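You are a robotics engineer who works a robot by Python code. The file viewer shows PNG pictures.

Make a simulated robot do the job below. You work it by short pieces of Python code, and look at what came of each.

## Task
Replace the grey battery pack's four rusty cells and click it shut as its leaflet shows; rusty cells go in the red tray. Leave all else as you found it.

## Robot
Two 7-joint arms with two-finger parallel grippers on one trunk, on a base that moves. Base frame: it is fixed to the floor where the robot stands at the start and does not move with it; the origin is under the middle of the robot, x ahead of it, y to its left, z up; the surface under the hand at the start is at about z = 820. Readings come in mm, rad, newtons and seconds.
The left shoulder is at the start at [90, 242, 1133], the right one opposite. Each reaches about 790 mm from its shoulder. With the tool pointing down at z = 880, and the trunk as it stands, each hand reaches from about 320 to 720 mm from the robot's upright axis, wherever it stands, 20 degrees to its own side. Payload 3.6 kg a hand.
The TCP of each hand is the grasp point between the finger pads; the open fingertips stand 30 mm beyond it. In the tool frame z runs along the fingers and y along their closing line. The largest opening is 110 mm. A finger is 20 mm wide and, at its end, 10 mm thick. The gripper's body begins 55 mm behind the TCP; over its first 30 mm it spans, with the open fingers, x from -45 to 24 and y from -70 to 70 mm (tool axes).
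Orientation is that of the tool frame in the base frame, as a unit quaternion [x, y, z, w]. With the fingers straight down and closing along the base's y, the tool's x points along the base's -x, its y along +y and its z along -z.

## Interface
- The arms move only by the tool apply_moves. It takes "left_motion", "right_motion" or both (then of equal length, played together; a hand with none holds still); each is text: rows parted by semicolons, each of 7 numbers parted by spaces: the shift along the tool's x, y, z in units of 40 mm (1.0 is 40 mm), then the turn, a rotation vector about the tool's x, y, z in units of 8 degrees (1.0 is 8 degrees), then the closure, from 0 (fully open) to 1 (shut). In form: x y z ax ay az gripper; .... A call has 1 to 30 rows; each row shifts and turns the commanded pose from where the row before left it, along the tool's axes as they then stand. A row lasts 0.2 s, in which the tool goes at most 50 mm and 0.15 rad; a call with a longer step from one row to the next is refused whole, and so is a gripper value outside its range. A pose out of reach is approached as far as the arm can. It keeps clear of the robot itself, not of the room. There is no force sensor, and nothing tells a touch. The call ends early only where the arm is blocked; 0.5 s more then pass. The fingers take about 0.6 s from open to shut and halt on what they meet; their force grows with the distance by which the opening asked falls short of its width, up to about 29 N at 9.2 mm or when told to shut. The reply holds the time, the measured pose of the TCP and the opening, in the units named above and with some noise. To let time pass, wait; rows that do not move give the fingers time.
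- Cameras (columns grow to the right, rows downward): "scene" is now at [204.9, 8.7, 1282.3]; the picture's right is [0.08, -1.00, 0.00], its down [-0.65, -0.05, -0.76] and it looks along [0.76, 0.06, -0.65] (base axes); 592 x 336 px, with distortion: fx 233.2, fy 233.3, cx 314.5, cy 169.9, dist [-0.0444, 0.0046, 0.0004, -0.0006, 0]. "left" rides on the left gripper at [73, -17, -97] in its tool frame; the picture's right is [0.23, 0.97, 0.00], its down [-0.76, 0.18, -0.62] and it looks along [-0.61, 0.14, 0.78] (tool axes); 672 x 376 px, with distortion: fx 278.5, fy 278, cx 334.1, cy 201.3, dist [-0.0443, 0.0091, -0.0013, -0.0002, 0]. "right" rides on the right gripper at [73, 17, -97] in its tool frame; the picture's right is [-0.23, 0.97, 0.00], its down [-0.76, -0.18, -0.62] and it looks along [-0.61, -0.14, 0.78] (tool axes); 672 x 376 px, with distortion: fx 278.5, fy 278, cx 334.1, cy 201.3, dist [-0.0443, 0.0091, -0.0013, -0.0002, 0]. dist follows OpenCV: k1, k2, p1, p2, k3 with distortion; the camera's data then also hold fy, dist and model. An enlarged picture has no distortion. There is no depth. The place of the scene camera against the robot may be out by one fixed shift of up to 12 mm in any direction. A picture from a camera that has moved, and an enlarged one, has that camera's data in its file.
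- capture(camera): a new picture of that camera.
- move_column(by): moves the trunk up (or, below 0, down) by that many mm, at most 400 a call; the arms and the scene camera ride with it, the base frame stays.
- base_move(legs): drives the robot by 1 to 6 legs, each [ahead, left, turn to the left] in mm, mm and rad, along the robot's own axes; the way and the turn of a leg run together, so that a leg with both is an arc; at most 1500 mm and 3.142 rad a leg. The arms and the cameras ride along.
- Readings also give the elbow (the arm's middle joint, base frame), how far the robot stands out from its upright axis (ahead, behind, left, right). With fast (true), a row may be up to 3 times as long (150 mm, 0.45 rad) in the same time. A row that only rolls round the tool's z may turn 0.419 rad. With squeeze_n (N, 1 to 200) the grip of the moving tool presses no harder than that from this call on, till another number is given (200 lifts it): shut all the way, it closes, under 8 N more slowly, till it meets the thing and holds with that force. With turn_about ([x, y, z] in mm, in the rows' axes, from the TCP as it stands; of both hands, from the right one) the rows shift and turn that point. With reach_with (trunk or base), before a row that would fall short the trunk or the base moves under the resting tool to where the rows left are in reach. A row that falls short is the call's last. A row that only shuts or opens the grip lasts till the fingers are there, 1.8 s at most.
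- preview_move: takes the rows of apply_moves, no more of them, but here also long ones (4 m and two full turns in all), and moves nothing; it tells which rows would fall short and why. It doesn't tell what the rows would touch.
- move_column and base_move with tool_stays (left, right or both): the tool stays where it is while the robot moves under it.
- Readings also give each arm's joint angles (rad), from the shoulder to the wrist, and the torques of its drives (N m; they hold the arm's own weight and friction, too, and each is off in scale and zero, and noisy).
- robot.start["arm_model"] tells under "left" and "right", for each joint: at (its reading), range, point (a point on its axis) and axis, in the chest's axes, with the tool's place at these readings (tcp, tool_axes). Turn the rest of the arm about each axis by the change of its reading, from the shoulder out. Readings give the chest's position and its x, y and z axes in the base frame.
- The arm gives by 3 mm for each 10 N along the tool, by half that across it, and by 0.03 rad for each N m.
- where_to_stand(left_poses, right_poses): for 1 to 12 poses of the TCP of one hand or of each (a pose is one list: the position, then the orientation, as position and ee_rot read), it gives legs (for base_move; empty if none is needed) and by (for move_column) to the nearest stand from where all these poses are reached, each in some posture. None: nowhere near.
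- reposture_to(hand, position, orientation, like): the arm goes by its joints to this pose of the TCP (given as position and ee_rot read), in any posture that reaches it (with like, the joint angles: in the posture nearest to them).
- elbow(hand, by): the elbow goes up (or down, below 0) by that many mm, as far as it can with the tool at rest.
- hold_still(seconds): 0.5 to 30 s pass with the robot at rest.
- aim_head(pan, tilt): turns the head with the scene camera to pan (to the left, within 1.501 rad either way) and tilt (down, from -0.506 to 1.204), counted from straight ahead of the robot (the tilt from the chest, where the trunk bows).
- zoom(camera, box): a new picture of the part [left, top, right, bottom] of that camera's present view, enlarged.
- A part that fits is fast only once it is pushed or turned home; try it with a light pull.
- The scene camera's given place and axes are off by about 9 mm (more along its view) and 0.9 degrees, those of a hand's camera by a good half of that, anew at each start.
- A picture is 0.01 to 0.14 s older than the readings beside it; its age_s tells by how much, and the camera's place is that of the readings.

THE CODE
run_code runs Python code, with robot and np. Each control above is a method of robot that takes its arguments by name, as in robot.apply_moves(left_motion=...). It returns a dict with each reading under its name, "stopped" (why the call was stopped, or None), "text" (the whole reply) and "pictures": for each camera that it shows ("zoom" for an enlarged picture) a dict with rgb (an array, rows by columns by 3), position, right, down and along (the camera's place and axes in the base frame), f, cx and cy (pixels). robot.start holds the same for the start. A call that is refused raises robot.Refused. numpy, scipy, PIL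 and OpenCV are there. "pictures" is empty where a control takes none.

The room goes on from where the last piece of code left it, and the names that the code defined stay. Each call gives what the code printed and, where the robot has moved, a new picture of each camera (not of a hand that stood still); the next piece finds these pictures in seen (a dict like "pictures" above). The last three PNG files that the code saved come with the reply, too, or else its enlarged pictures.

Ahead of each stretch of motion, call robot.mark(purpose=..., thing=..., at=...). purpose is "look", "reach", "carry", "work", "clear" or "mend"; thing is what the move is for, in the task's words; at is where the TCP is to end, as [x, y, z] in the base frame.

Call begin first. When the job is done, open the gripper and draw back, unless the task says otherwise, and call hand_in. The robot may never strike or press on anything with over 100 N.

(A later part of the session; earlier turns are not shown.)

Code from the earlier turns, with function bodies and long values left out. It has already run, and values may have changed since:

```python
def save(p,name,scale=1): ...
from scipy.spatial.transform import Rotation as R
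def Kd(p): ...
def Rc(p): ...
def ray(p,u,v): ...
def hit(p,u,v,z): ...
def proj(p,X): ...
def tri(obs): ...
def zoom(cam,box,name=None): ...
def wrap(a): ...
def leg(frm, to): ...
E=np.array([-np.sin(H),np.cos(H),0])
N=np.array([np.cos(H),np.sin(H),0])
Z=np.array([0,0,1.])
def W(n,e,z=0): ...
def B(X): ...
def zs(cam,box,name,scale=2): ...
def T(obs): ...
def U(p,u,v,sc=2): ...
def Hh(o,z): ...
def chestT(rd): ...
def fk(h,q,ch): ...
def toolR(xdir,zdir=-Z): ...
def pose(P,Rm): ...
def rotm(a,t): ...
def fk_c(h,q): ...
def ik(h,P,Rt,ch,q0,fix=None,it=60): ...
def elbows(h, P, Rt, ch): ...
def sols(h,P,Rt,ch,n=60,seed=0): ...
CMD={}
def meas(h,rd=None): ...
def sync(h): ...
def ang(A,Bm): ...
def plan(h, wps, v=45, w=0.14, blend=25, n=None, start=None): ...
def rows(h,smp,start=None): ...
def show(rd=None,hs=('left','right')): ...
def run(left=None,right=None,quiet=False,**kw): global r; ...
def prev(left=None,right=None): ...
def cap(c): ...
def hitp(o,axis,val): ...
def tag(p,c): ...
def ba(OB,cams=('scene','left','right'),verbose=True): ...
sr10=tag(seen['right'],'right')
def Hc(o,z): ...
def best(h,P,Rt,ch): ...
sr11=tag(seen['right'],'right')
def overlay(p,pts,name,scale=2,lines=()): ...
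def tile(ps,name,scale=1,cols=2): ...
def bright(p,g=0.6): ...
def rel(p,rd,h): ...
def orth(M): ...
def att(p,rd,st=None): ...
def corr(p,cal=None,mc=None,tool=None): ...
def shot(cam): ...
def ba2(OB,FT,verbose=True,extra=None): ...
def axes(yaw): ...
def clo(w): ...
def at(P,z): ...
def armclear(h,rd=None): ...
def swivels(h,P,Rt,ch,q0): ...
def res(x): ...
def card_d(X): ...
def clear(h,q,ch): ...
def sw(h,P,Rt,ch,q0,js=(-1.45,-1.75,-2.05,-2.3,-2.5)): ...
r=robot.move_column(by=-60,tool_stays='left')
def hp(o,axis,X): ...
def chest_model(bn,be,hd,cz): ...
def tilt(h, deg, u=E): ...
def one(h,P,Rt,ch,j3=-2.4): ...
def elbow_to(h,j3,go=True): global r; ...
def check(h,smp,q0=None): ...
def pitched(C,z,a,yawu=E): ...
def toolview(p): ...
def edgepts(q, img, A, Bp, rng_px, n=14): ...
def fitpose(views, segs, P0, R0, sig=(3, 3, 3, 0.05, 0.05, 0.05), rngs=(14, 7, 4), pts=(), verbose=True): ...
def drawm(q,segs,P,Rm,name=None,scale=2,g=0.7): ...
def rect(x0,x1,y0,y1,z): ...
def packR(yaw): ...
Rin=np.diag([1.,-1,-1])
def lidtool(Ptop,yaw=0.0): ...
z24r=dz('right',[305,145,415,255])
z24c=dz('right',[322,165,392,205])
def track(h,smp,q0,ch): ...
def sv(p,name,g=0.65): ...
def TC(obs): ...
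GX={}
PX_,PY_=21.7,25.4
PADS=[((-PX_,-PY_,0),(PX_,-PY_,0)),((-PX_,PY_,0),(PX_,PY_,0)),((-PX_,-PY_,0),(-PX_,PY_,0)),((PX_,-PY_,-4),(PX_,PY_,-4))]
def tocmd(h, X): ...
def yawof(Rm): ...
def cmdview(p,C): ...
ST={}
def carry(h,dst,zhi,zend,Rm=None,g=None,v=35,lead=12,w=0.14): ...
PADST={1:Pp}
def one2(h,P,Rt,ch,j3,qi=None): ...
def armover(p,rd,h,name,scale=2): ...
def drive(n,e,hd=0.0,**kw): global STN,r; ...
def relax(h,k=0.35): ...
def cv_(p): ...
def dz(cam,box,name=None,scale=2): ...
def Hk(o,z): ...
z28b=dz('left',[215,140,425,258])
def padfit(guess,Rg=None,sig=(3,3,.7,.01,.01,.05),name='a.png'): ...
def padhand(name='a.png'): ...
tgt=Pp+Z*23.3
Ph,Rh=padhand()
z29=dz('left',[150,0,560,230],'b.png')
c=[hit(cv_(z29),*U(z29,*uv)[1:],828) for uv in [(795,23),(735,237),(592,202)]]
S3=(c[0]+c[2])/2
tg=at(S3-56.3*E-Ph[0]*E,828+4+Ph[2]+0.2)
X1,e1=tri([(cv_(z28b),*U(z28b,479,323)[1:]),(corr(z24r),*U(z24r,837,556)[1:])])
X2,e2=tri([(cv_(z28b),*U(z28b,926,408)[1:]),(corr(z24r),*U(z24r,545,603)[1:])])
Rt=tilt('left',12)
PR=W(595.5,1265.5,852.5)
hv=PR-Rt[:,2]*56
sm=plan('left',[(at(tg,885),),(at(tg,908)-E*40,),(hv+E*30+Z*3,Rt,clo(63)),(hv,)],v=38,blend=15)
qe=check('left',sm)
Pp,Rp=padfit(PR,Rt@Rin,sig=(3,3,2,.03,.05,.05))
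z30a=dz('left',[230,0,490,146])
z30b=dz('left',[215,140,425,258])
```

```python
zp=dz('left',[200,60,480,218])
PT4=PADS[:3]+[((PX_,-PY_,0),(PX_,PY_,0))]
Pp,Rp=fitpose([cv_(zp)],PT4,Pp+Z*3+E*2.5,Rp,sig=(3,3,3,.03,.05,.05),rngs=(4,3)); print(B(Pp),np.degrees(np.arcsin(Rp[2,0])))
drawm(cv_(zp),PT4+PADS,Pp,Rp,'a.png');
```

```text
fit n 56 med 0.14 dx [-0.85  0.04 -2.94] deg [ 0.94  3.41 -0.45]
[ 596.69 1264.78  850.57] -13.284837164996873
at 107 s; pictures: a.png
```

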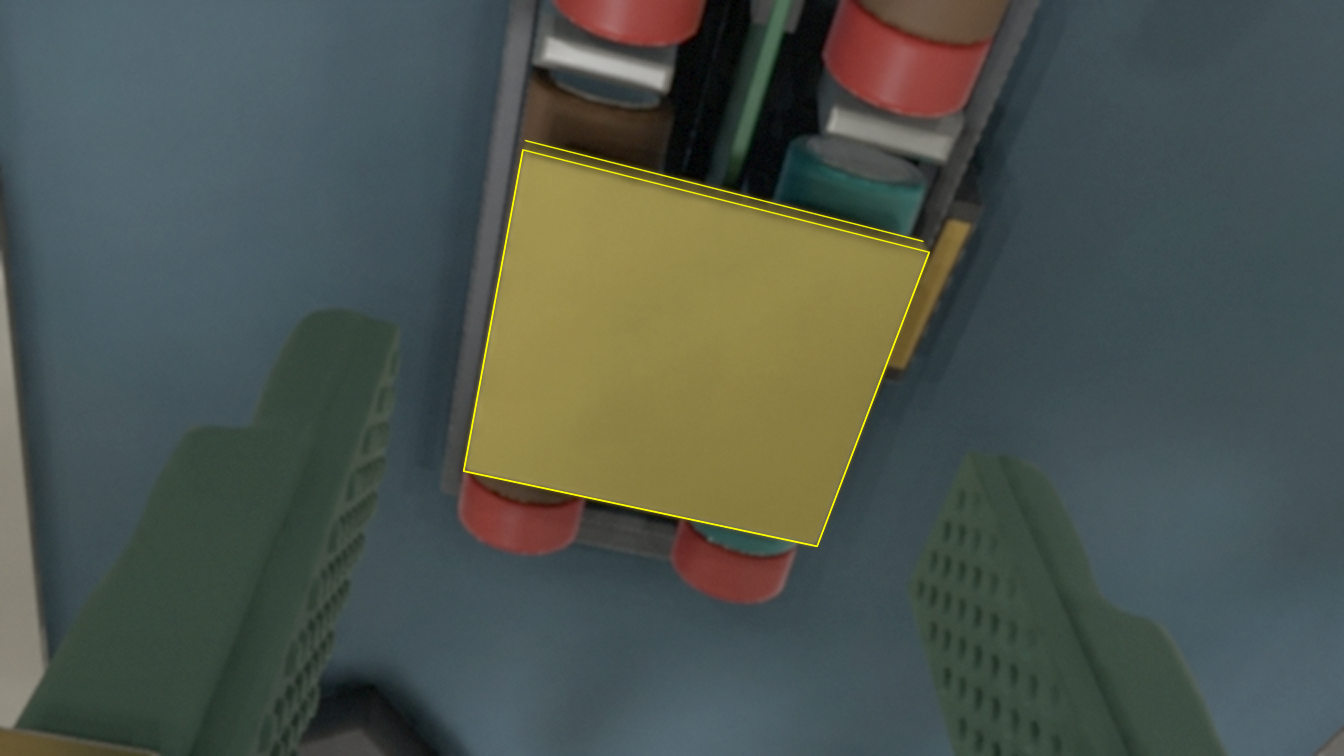

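```python
tgt=Pp+W(-0.5,0.5,0.5)-Rt[:,2]*23.6
robot.mark(purpose="reach", thing="right yellow pad", at=list(tgt))
sm=plan('left',[(tgt-Rt[:,2]*16,Rt),(tgt,None,clo(58))],v=13,blend=6)
run(left=sm+[(tgt,sm[-1][1],1.0)],squeeze_n=12); print(armclear('left'))
Ph,Rh=padhand()
assert 48<r['left_gripper_width']<53
robot.mark(purpose="carry", thing="right yellow pad", at=list(at(S3,856)))
sm=plan('left',[(tgt-Rt[:,2]*16,),(at(tgt,906)+E*50,),(W(624.5,1680,897),toolR(E)),(W(624.5,1704.5-Ph[0],868),)],v=38,blend=15); check('left',sm)
run(left=sm); relax('left'); print(r['stands out'])
z31=dz('left',[150,0,560,230],'b.png')
z31r=dz('right',[325,195,405,250]); sv(z31r,'c.png')
```

```text
t 108.8 stopped None base [  35.65 1252.71] 0.011 chest [ 119.09 1253.65 1105.2 ]
  left [ 593.47 1269.46  874.7 ] err [-2.72 -0.73  0.55] 0.007 w 50.4 el [ 445.71 1539.4  1156.9 ] q [ 2.02  0.21 -2.03  1.41  2.3  -1.2  -0.2 ] tq [15.93  1.25  7.73 -1.48  0.14  0.12 -0.13]
26
fit n 55 med 0.2 dx [ 0.62  0.02 -0.39] deg [ 0.38  1.94 -0.24]
in hand [ 0.62 -0.02 23.39] [ 0.38  1.94 -0.24]
left rows 14 min card gap 34 at row 0 max elbow e 1727 end elbow [ 345.43 1727.46 1128.43] end q [ 2.02  0.91 -2.11  1.18  2.29 -1.53 -0.94] min lim 0.44
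t 112.2 stopped None base [  35.56 1252.76] 0.011 chest [ 119.94 1253.8  1104.7 ]
  left [ 625.7 1705.8  870.7] err [1.2  1.92 2.7 ] 0.007 w 50.4 el [ 346.33 1727.93 1134.1 ] q [ 2.04  0.91 -2.13  1.18  2.3  -1.52 -0.95] tq [14.76 -2.15  6.95 -0.96  0.05 -0.02 -0.07]
[649.0, 294.0, 550.0, 461.0]
at 112 s; pictures: scene, left, a.png, b.png, c.png
```

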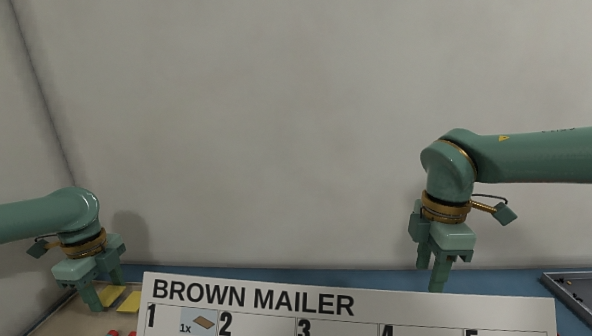

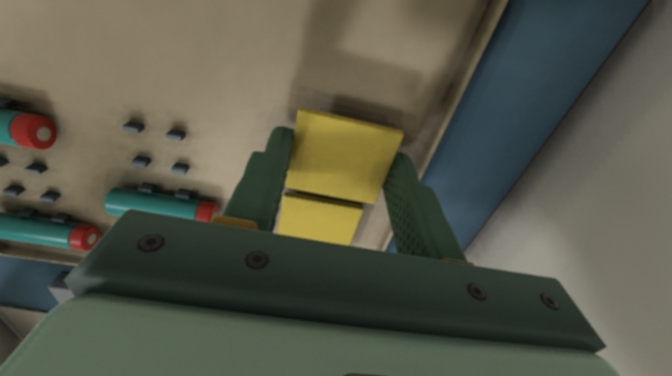

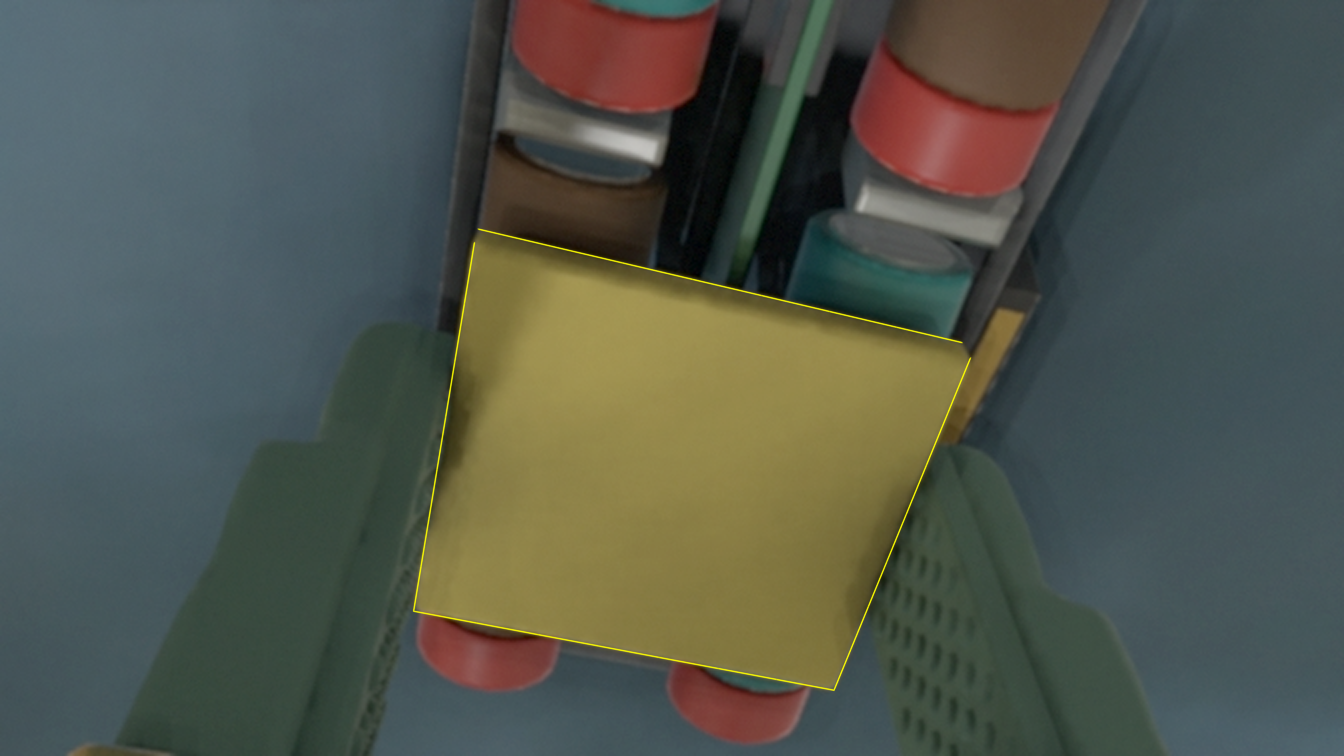

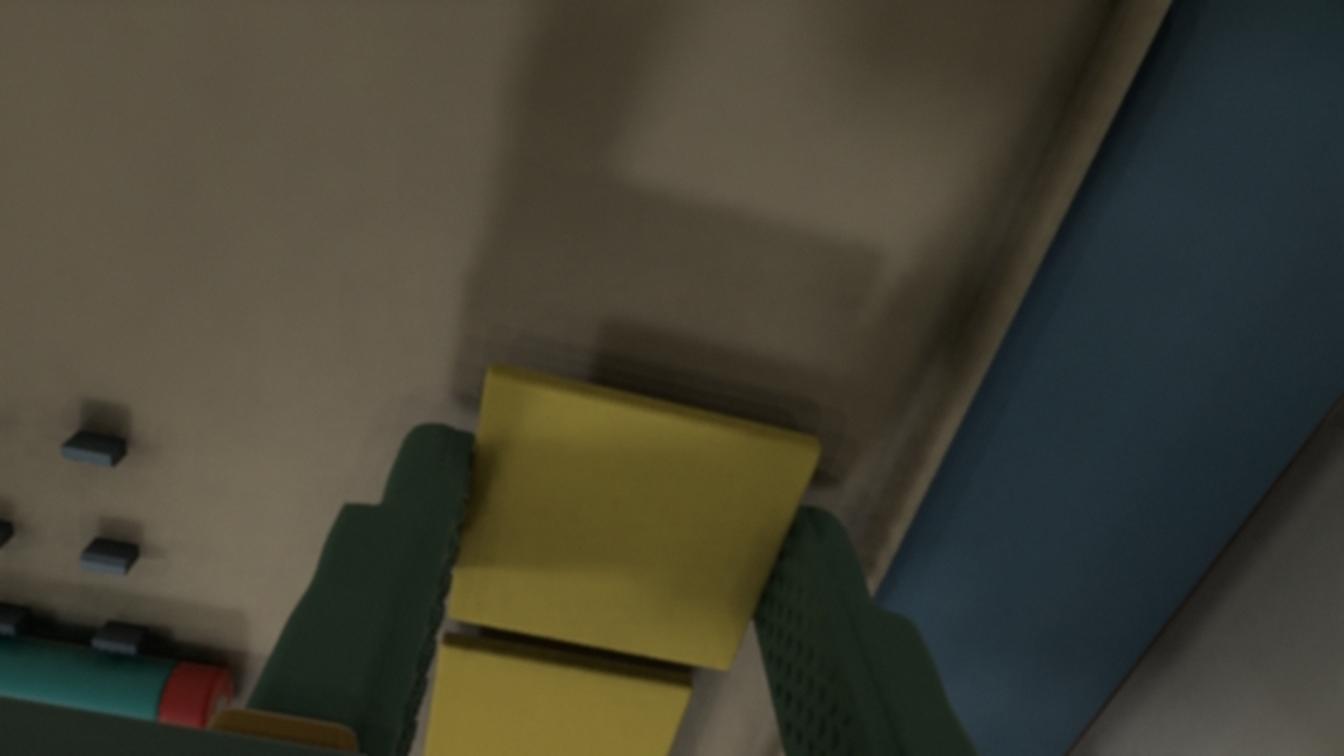

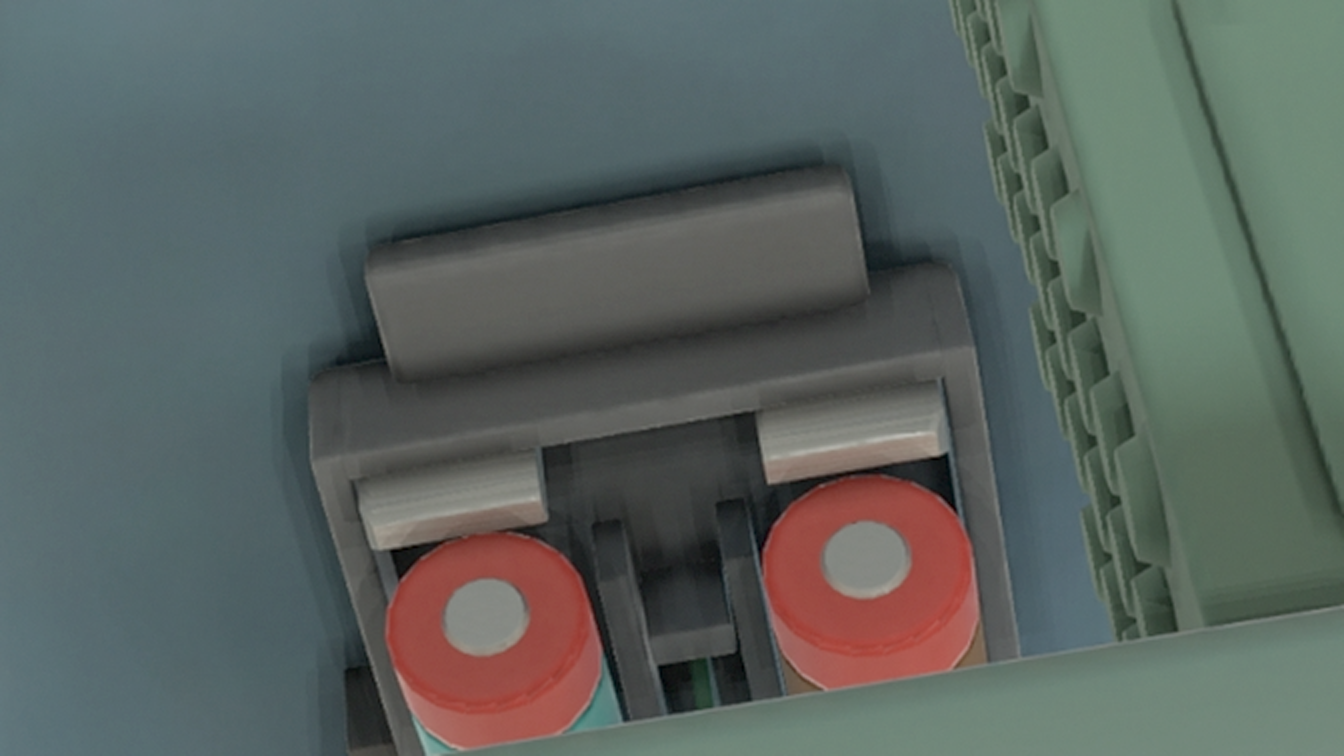

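```python
tg=at(CMD['left'][0]-N*1.2-E*0.5,828+4+Ph[2]+0.3)
sm=plan('left',[(tg,toolR(E))],v=6)
run(left=sm+[(tg,sm[-1][1],clo(61))])
PADST[3],_=padfit(at(tg,833),sig=(3,3,2,.01,.01,.05))
sm=plan('left',[(at(tg,885),),(W(630,1660,925),),(W(645,1425,1000),)],v=42,blend=25); qe=check('left',sm)
print('after ride elbow e',clear('left',qe,chestT(r))[1][1]+140)
```

```text
t 113.5 stopped None base [  35.65 1252.71] 0.011 chest [ 119.81 1253.75 1104.7 ]
  left [ 625.06 1702.89  853.8 ] err [ 1.34 -1.17 -1.89] 0.006 w 61.3 el [ 347.62 1725.09 1127.7 ] q [ 2.    0.91 -2.13  1.18  2.28 -1.49 -0.95] tq [14.7  -1.43  7.08 -1.14  0.02 -0.01 -0.09]
fit n 56 med 0.22 dx [ 0.47 -1.47  1.94] deg [ 0.37  1.41 -0.24]
pad [ 625.19 1704.53  834.94] yaw 0.23 pitch -1.4
left rows 10 min card gap 128 at row 9 max elbow e 1729 end elbow [ 411.82 1594.68 1212.54] end q [ 2.25  0.4  -2.05  1.26  2.58 -1.73 -0.32] min lim 0.28
after ride elbow e 1734.6798238092813
at 113 s; pictures: scene, left, a.png
```

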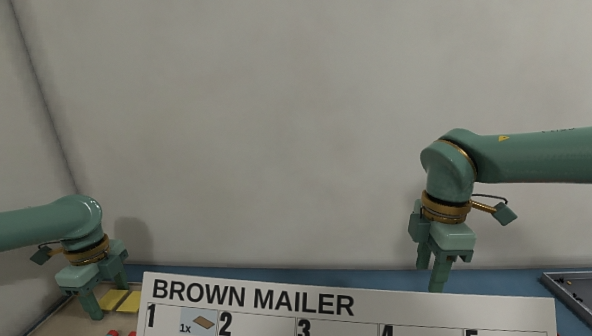

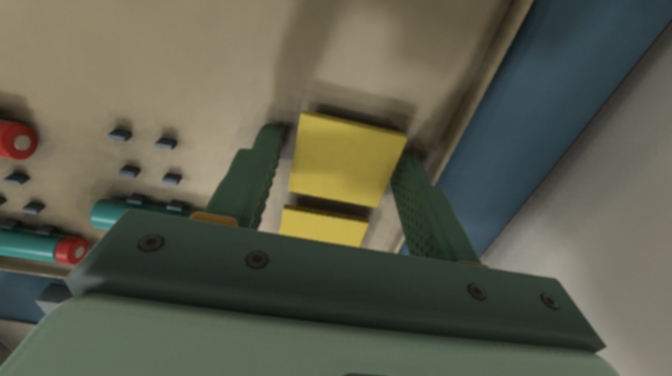

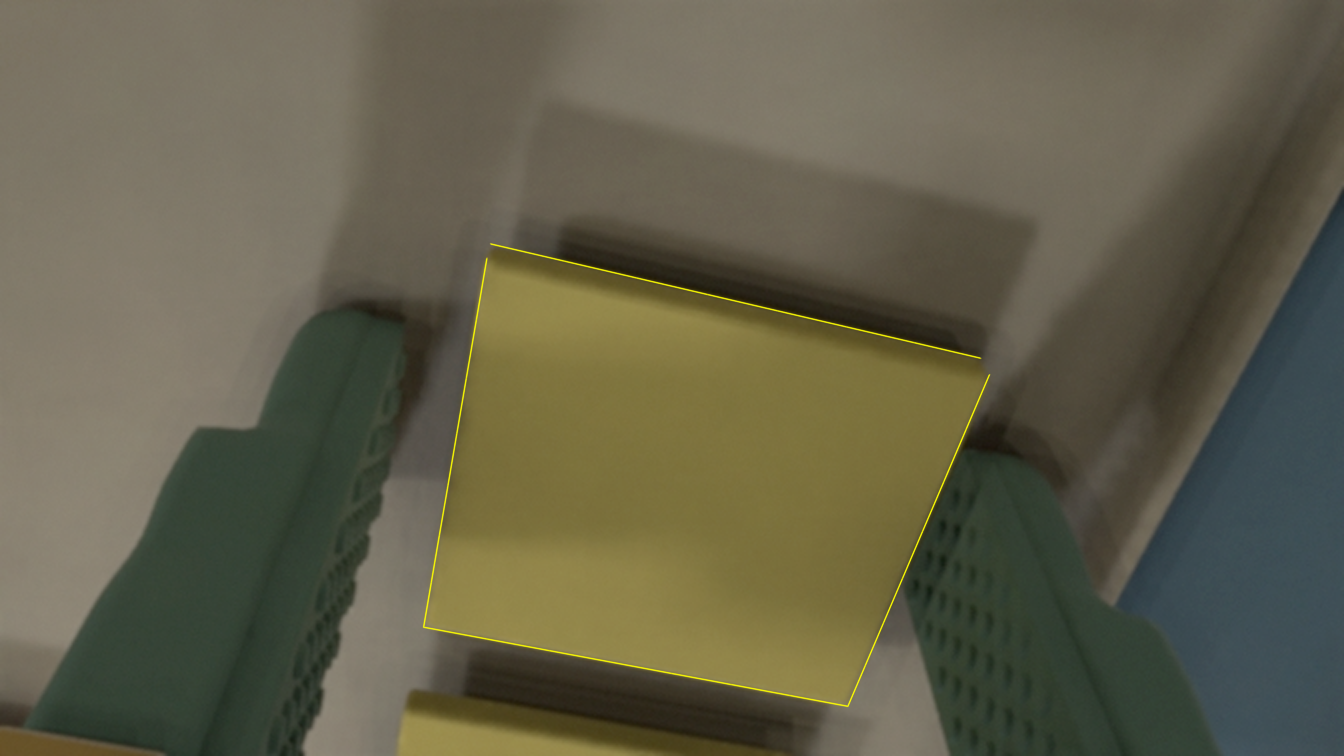

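```python
sm=plan('left',[(at(tg,885),),(W(630,1660,925),),(W(645,1412,1010),)],v=42,blend=25)
robot.mark(purpose="clear", thing="right yellow pad", at=list(sm[-1][0]))
run(left=sm); relax('left')
z32=dz('left',[215,20,455,240]); sv(z32,'a.png')
robot.mark(purpose="reach", thing="rusty cell, right front", at=list(W(578,1240,877)))
drive(36,1392); relax('left',.7); relax('right',.7)
z33=dz('right',[260,90,460,250]); sv(z33,'b.png')
```

```text
t 116.0 stopped None base [  35.56 1252.76] 0.011 chest [ 119.57 1254.42 1106.3 ]
  left [ 642.62 1411.87 1006.2 ] err [-2.38 -0.13 -3.8 ] 0.005 w 61.3 el [ 413.08 1586.97 1217.9 ] q [ 2.24  0.37 -2.03  1.25  2.59 -1.74 -0.29] tq [16.02  0.4   7.2  -1.92 -0.05  0.04 -0.15]
t 117.8 stopped None base [  38.78 1395.52] -0.012 chest [ 120.22 1391.87 1106.5 ]
  left [ 648.09 1539.98 1006.7 ] err [-2.8  -0.69 -1.97] 0.005 w 61.3 el [ 421.65 1720.36 1223.1 ] q [ 2.24  0.38 -2.03  1.25  2.59 -1.74 -0.29] tq [16.36 -0.13  6.81 -2.25  0.   -0.01 -0.09]
  right [ 594.62 1183.46  983.  ] err [-0.38 -0.53 -1.44] 0.006 w 44.1 el [ 375.69 1005.69 1243.9 ] q [ 2.39  0.54 -2.23  1.57 -1.5   1.53  1.91] tq [17.47 -2.19  6.43 -1.35 -0.05  0.06 -0.03]
[663.0, 291.0, 409.0, 461.0]
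at 118 s; pictures: scene, right, left, a.png, b.png
```

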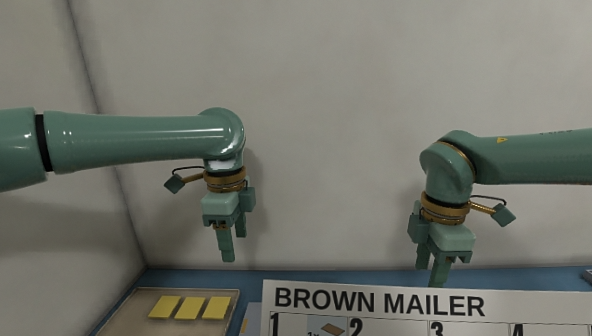

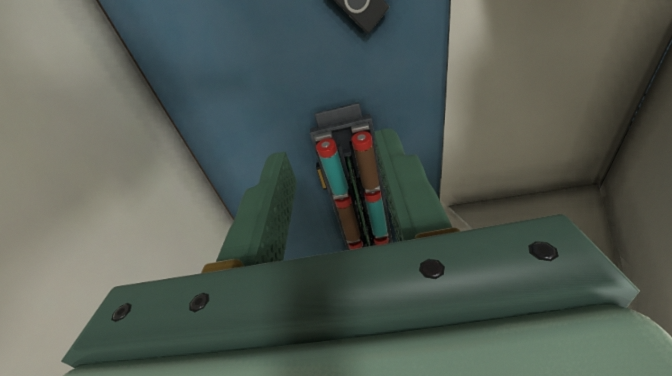

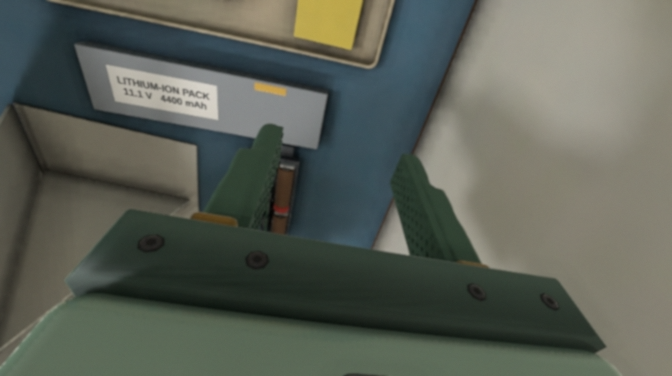

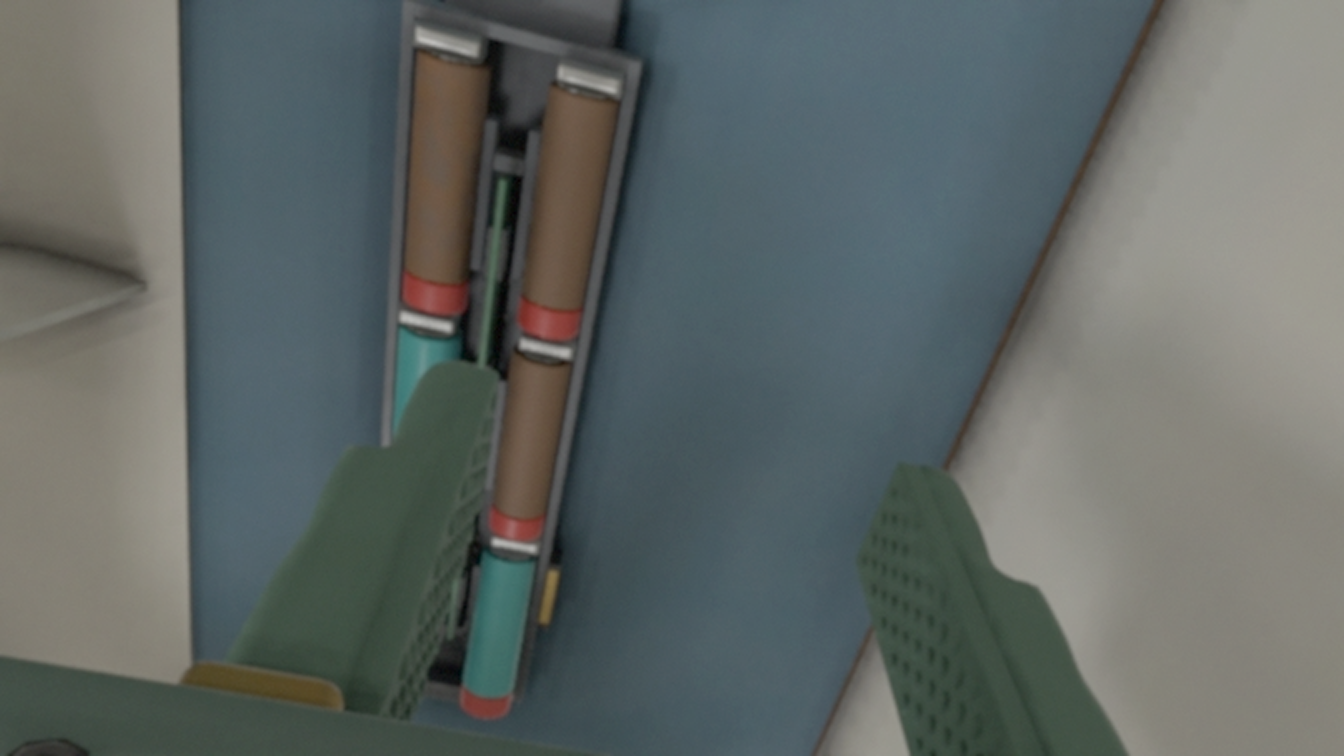

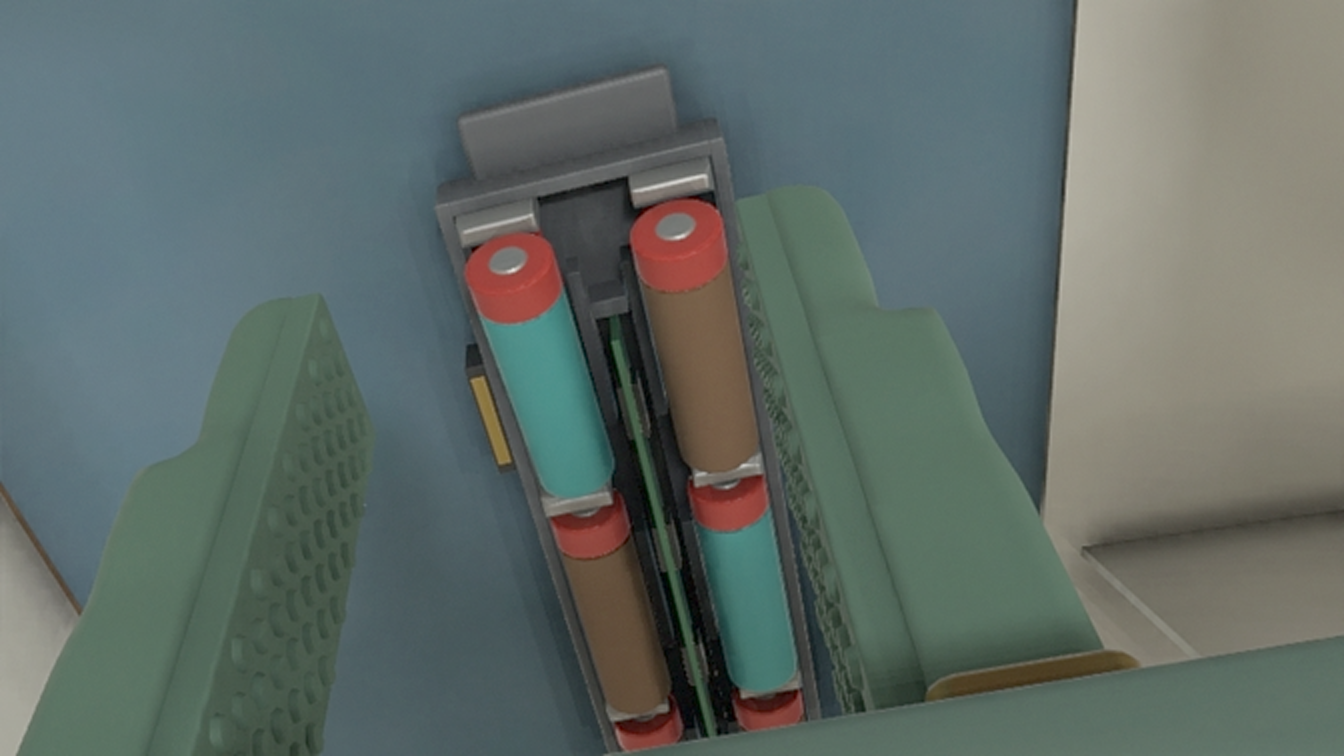

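```python
z33b=dz('right',[300,115,390,180]); sv(z33b,'a.png')
def TK(obs):
    X,e=tri([(cv_(p) if 'cmd' in p else corr(p),u,v) for p,u,v in obs]); return X,e
for nm,ob in {'nubF':[U(z24c,910,376),U(z31r,866,559),U(z33,676,228)],'nubB':[U(z24c,306,481),U(z31r,486,617),U(z33,508,261)],
  'rimB':[U(z24c,36,263),U(z31r,313,459),U(z33,437,207)],'rimF':[U(z31r,975,348),U(z33,724,138)],
  'conF':[U(z24c,757,240),U(z31r,765,455),U(z33,636,195)],
  'ribB':[U(z24c,524,468),U(z31r,611,563),U(z33,574,276)],'ribF':[U(z24c,719,433),U(z31r,735,541)],
  'stop':[U(z24c,652,577),U(z31r,690,632),U(z33,608,301)]}.items():
    X,e=TK(ob); GX[nm]=X; print(nm,B(X),e)
print('left end: stop',[Hk(U(z32,*uv),z_) for uv in [(511,157),(510,173)] for z_ in (830,836)],'pcb end',Hk(U(z32,502,181),840),'ribs',Hk(U(z32,492,122),830),Hk(U(z32,535,133),830),'rim',Hk(U(z32,404,3),831),Hk(U(z32,642,63),831))
```

```text
nubF [ 578.32 1226.88  846.68] [1.1, 0.7, 0.4]
nubB [ 611.58 1225.09  848.  ] [1.1, 0.7, 0.5]
rimB [ 624.96 1217.22  832.91] [1.1, 0.9, 0.5]
rimF [ 566.14 1216.49  833.22] [0.2, 0.2]
conF [ 585.13 1223.32  835.67] [1.2, 1.0, 0.5]
ribB [ 601.6  1241.56  827.61] [1.1, 0.6, 0.5]
ribF [ 589.9  1246.35  822.2 ] [0.7, 0.7]
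stop [ 595.32 1246.12  833.85] [1.4, 0.8, 0.6]
left end: stop [array([ 596.2 , 1415.56,  830.  ]), array([ 596.8 , 1416.98,  836.  ]), array([ 596.45, 1411.5 ,  830.  ]), array([ 597.05, 1413.  ,  836.  ])] pcb end [ 595.63 1411.56  840.  ] ribs [ 590.18 1422.88  830.  ] [ 601.69 1422.9   830.  ] rim [ 566.01 1444.43  831.  ] [ 626.1  1445.48  831.  ]
at 118 s; pictures: a.png
```

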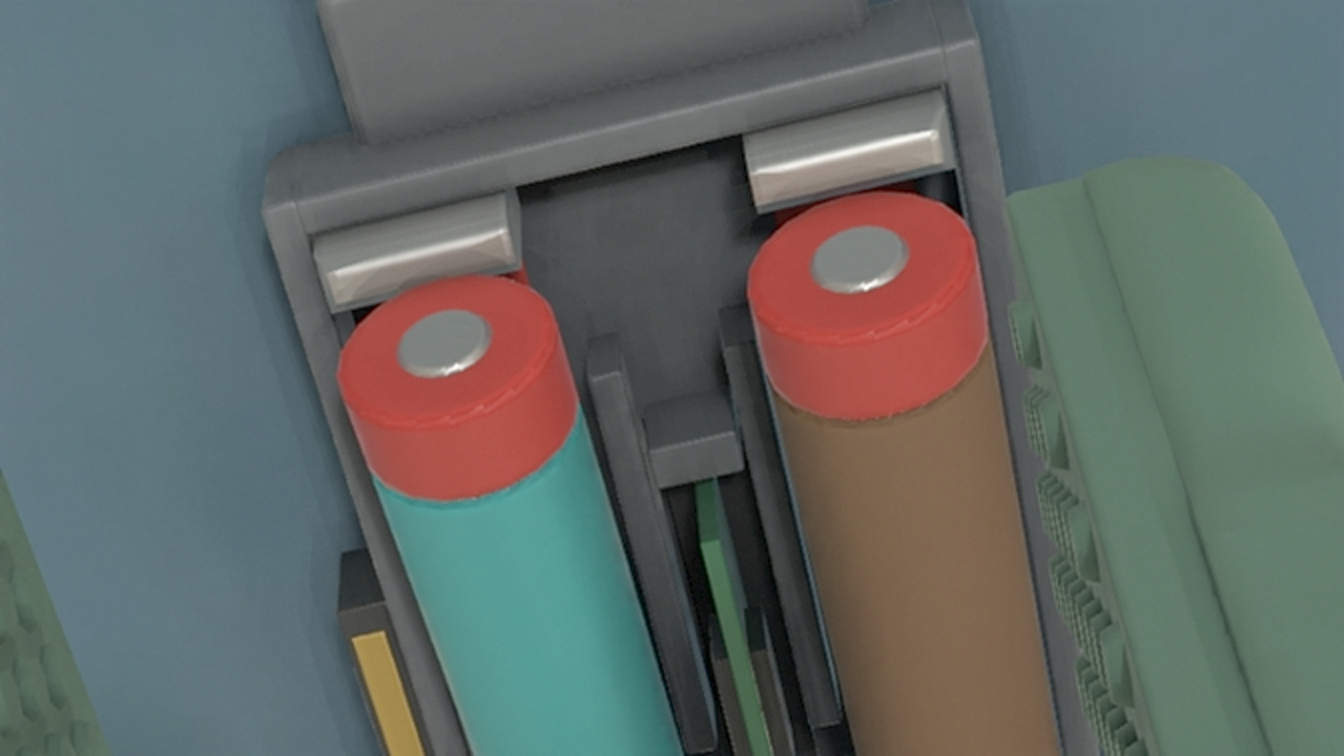

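```python
_cd=card_d
def card_d(X):
    X=np.atleast_2d(X); n=X@N;e=X@E;z=X[:,2]; de=np.maximum(0,np.maximum(335-e,e-756))
    a,b=np.array([286,820.]),np.array([437,1083.]); Q=np.c_[n,z]
    t=np.clip((Q-a)@(b-a)/((b-a)@(b-a)),0,1); d=np.linalg.norm(Q-a-t[:,None]*(b-a),axis=1)
    return np.minimum(_cd(X),np.hypot(d,de))
hv=W(578.5,1237,895)
sm=plan('right',[(hv+Z*25-E*8,toolR(-E),clo(26)),(hv,None,clo(23))],v=24,blend=15); qe=check('right',sm)
s2_=plan('right',[(at(hv,868.5),)],v=10,start=sm[-1][:2]); qe=check('right',s2_,qe)
s3_=plan('right',[(at(hv,915),),(W(585,1150,935),),(W(590,880,935),tilt('right',13)),(W(590,840,855),)],v=40,start=s2_[-1][:2]); qe=check('right',s3_,qe)
robot.mark(purpose="reach", thing="rusty cell, right front", at=list(at(hv,868.5)))
run(right=sm); relax('right'); print(armclear('right'))
z34=dz('right',[250,90,430,240]); sv(z34,'a.png')
```

```text
right rows 6 min card gap 47 at row 5 max elbow e 1030 end elbow [ 409.65 1029.57 1192.78] end q [ 2.19  0.46 -2.18  1.64 -1.61  1.35  2.18] min lim 0.35
right rows 4 min card gap 32 at row 3 max elbow e 1031 end elbow [ 415.26 1030.6  1176.02] end q [ 2.13  0.46 -2.18  1.64 -1.64  1.31  2.21] min lim 0.38
right rows 14 min card gap 42 at row 0 max elbow e 1029 end elbow [ 329.9   903.96 1105.98] end q [ 1.92  0.97 -2.16  0.77 -1.42  1.63  0.74] min lim 0.34
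t 119.7 stopped None base [  38.69 1395.34] -0.012 chest [ 120.35 1392.14 1106.5 ]
  right [ 579.25 1238.01  894.9 ] err [ 0.75  1.01 -0.1 ] 0.005 w 23.2 el [ 411.53 1035.89 1199.4 ] q [ 2.2   0.45 -2.2   1.64 -1.58  1.33  2.18] tq [18.44 -0.91  6.42 -0.4  -0.11  0.11  0.  ]
49
at 120 s; pictures: scene, right, a.png
```

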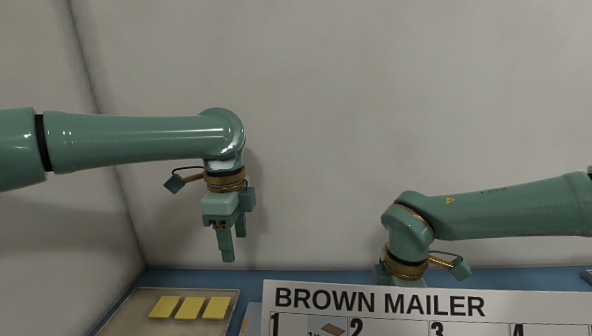

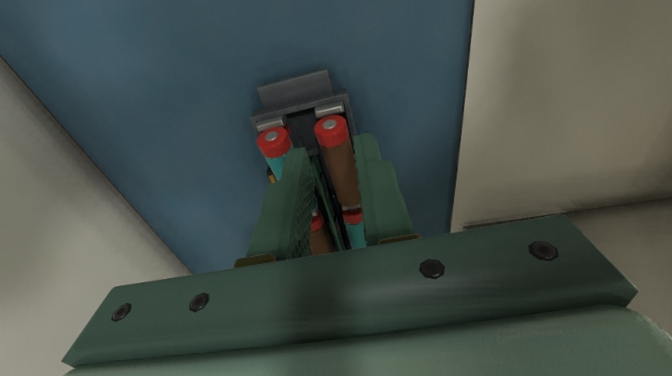

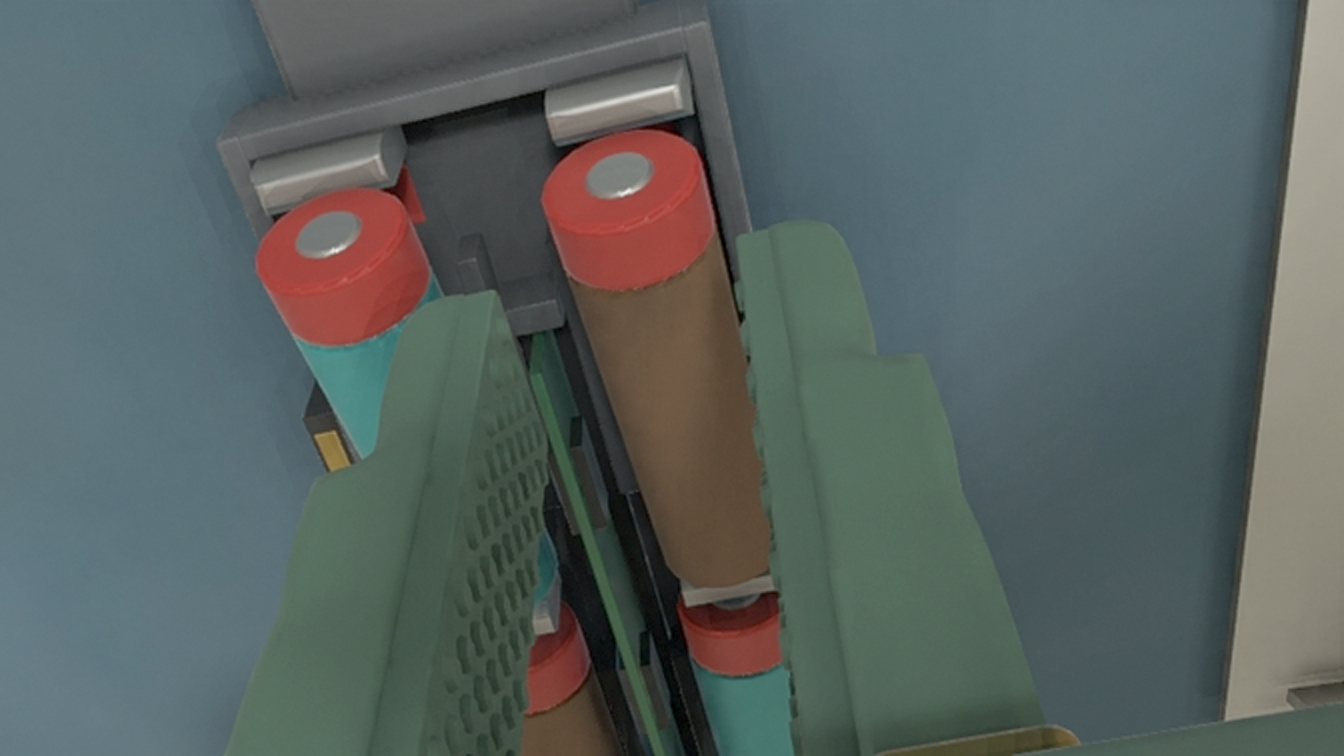

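```python
print('tcp',B(CMD['right'][0]))
for z_ in (845,847): print('nubs',Hk(U(z34,620,174),z_),Hk(U(z34,328,233),z_+1))
for z_ in (831,833): print('rim',Hk(U(z34,218,144),z_),Hk(U(z34,710,20),z_))
for z_ in (838,840): print('pcb end',Hk(U(z34,536,376),z_),'far',Hk(U(z34,655,750),z_))
print(B(TK([U(z34,536,376),U(z33b,710,541)])[0]), B(TK([U(z34,620,174),U(z33b,859,257),U(z31r,866,559)])[0]), B(TK([U(z34,218,144),U(z33b,263,211),U(z31r,313,459)])[0]))
```

```text
tcp [ 578.76 1237.35  894.97]
nubs [ 578.08 1226.62  845.  ] [ 611.64 1225.29  846.  ]
nubs [ 577.87 1225.83  847.  ] [ 610.96 1224.5   848.  ]
rim [ 625.26 1217.44  831.  ] [ 565.32 1216.98  831.  ]
rim [ 624.48 1216.83  833.  ] [ 565.29 1216.37  833.  ]
pcb end [ 595.71 1253.01  838.  ] far [ 596.23 1322.72  838.  ]
pcb end [ 595.28 1251.9   840.  ] far [ 595.79 1320.71  840.  ]
[ 595.89 1253.44  837.13] [ 578.45 1225.94  846.93] [ 625.41 1217.21  832.04]
at 120 s; pictures: none, as the robot has not moved
```

```python
tgt=W(578.2,1237.5,868.5)
sm=plan('right',[(at(tgt,885),toolR(-E)),(tgt,)],v=10,blend=5)
run(right=sm+[(tgt,sm[-1][1],1.0)],squeeze_n=25); print(armclear('right'))
z35=dz('right',[250,90,430,240])
robot.mark(purpose="carry", thing="rusty cell, right front", at=list(W(600,840,858)))
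run(right=plan('right',[(at(tgt,884),)],v=6))
z36=dz('right',[250,90,430,240]); tile([bright(z35),bright(z36)],'a.png')
```

```text
t 121.2 stopped None base [  38.78 1395.29] -0.012 chest [ 120.4 1392.  1106.5]
  right [ 577.21 1239.55  867.8 ] err [-0.99  2.05 -0.7 ] 0.008 w 17.3 el [ 414.09 1035.43 1184.2 ] q [ 2.15  0.44 -2.21  1.64 -1.61  1.28  2.22] tq [18.58 -1.37  6.53 -0.34 -0.08  0.18 -0.02]
35
t 122.3 stopped None base [  38.69 1395.34] -0.012 chest [ 120.35 1392.14 1106.5 ]
  right [ 577.76 1239.06  885.2 ] err [-0.44  1.56  1.2 ] 0.008 w 17.3 el [ 411.54 1031.55 1194.4 ] q [ 2.18  0.45 -2.2   1.65 -1.6   1.32  2.2 ] tq [18.52 -1.03  6.52 -0.29 -0.02  0.18 -0.05]
at 122 s; pictures: scene, right, a.png
```

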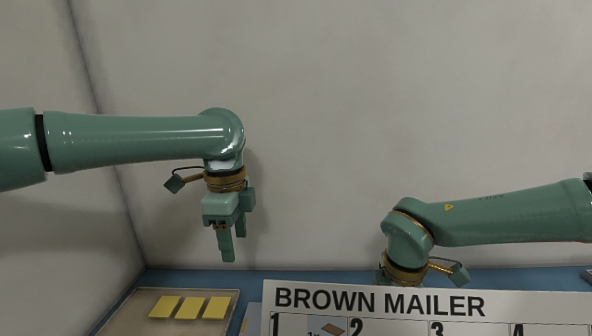

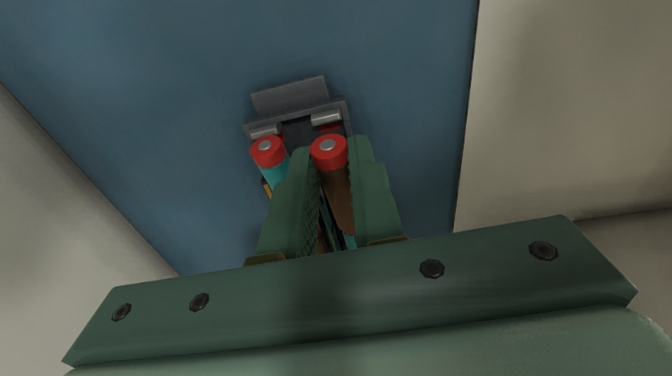

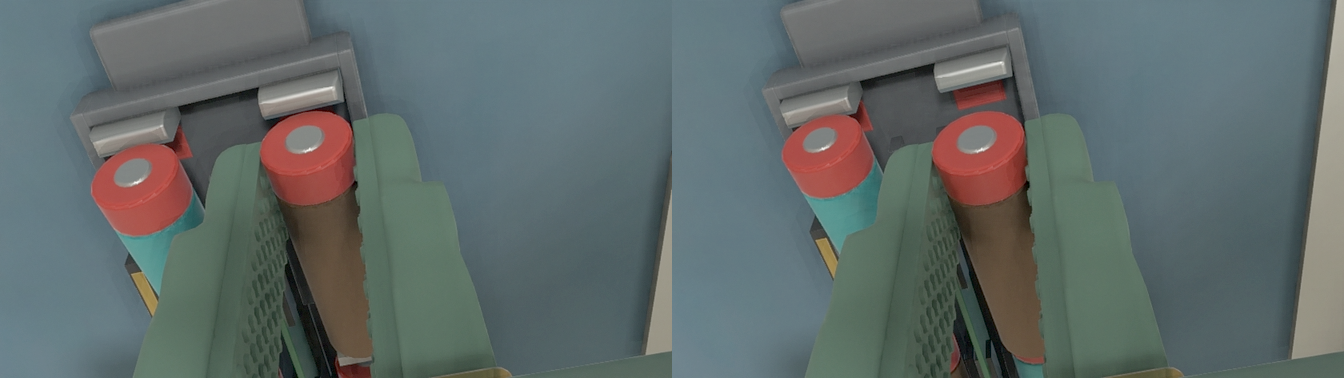

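```python
Rt=tilt('right',12)
sm=plan('right',[(at(tgt,912),),(W(583,1180,925),),(W(600,880,925),Rt),(W(603,840,895),)],v=42,blend=20); qe=check('right',sm); prev(right=sm)
check('right',plan('right',[(W(603,840,856),)],v=12,start=sm[-1][:2]),qe)
run(right=sm); relax('right'); print(armclear('right'))
z37=dz('right',[100,0,600,281]); sv(z37,'a.png')
```

```text
right rows 12 min card gap 49 at row 4 max elbow e 1030 end elbow [ 340.24  913.64 1122.12] end q [ 1.99  0.92 -2.18  0.7  -1.47  1.73  0.69] min lim 0.33
every row is in reach
right rows 5 min card gap 61 at row 2 max elbow e 917 end elbow [ 345.48  917.15 1101.02] end q [ 1.88  0.91 -2.14  0.66 -1.42  1.66  0.7 ] min lim 0.39
t 125.1 stopped None base [  38.69 1395.34] -0.012 chest [ 120.13 1391.91 1104.8 ]
  right [603.6 842.6 893. ] err [ 0.6  2.6 -2. ] 0.007 w 17.3 el [ 335.92  909.06 1126.  ] q [ 2.    0.94 -2.17  0.74 -1.49  1.73  0.72] tq [17.4  -3.16  4.62 -0.68  0.02  0.16  0.02]
62
at 125 s; pictures: scene, right, a.png
```

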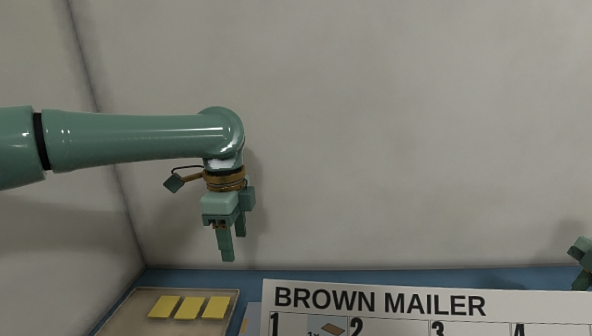

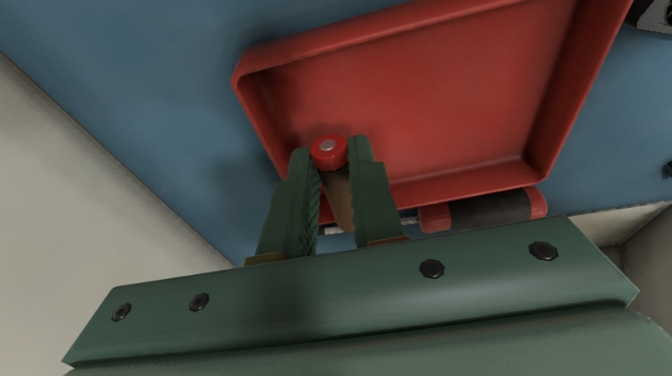

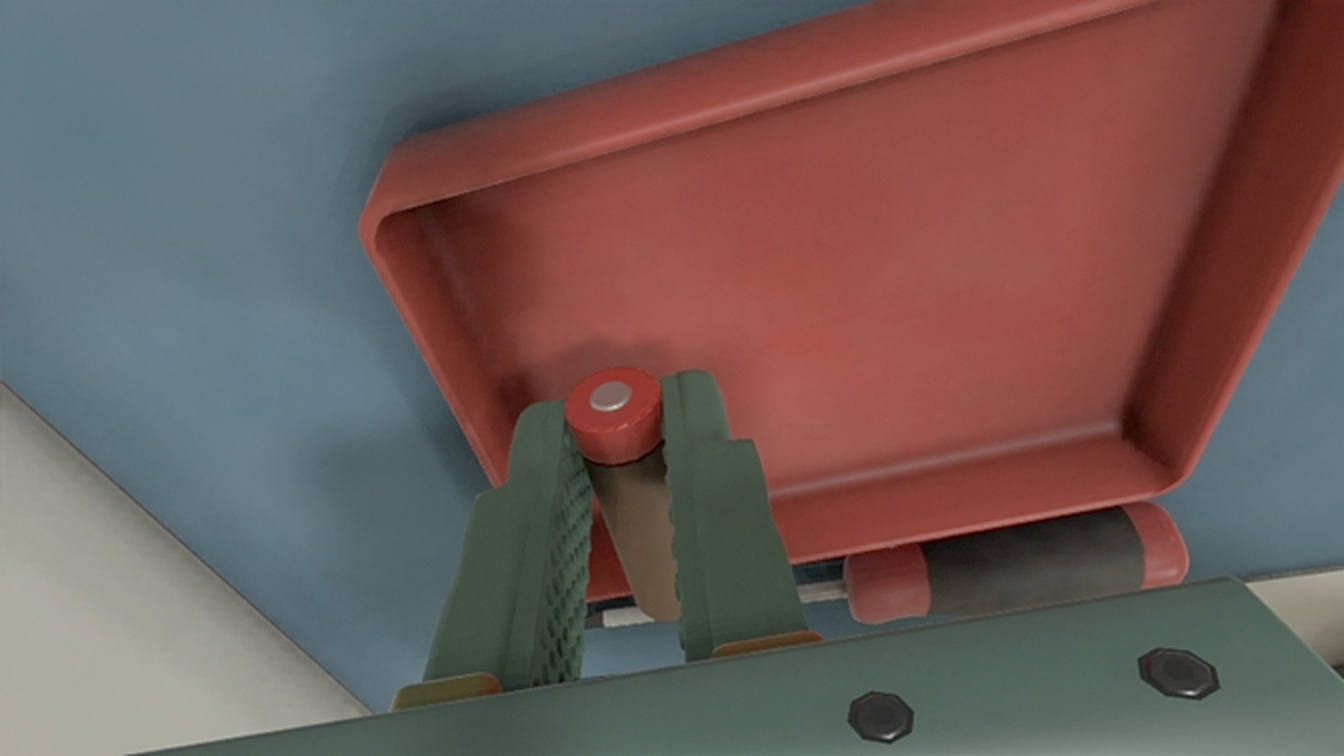

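```python
print('rim',Hk(U(z37,377,222),849),Hk(U(z37,1180,478),849),Hk(U(z37,500,490),849),'floor',Hk(U(z37,1122,434),823),Hk(U(z37,780,497),823))
print(B(TK([U(z37,362,225),(sr11,197,159),(sr10,314,132)])[0]))
tg=W(602,838,856.5)
sm=plan('right',[(tg+Z*8,),(tg,)],v=14,blend=3)
run(right=sm+[(tg,sm[-1][1],clo(25))]); print(armclear('right'))
z38=dz('right',[200,60,500,229]); sv(z38,'a.png')
```

```text
rim [636.6  802.33 849.  ] [469.07 915.42 849.  ] [639.8  870.93 849.  ] floor [468.94 923.32 823.  ] [568.93 922.1  823.  ]
[636.8  803.17 849.19]
t 126.4 stopped None base [  38.78 1395.29] -0.012 chest [ 120.09 1391.82 1104.8 ]
  right [602.33 837.66 858.7 ] err [ 0.33 -0.34  2.2 ] 0.005 w 25.4 el [ 344.07  915.11 1105.1 ] q [ 1.9   0.92 -2.14  0.68 -1.45  1.67  0.7 ] tq [17.29 -1.73  4.28 -0.74  0.06  0.18  0.  ]
60
at 126 s; pictures: scene, right, a.png
```

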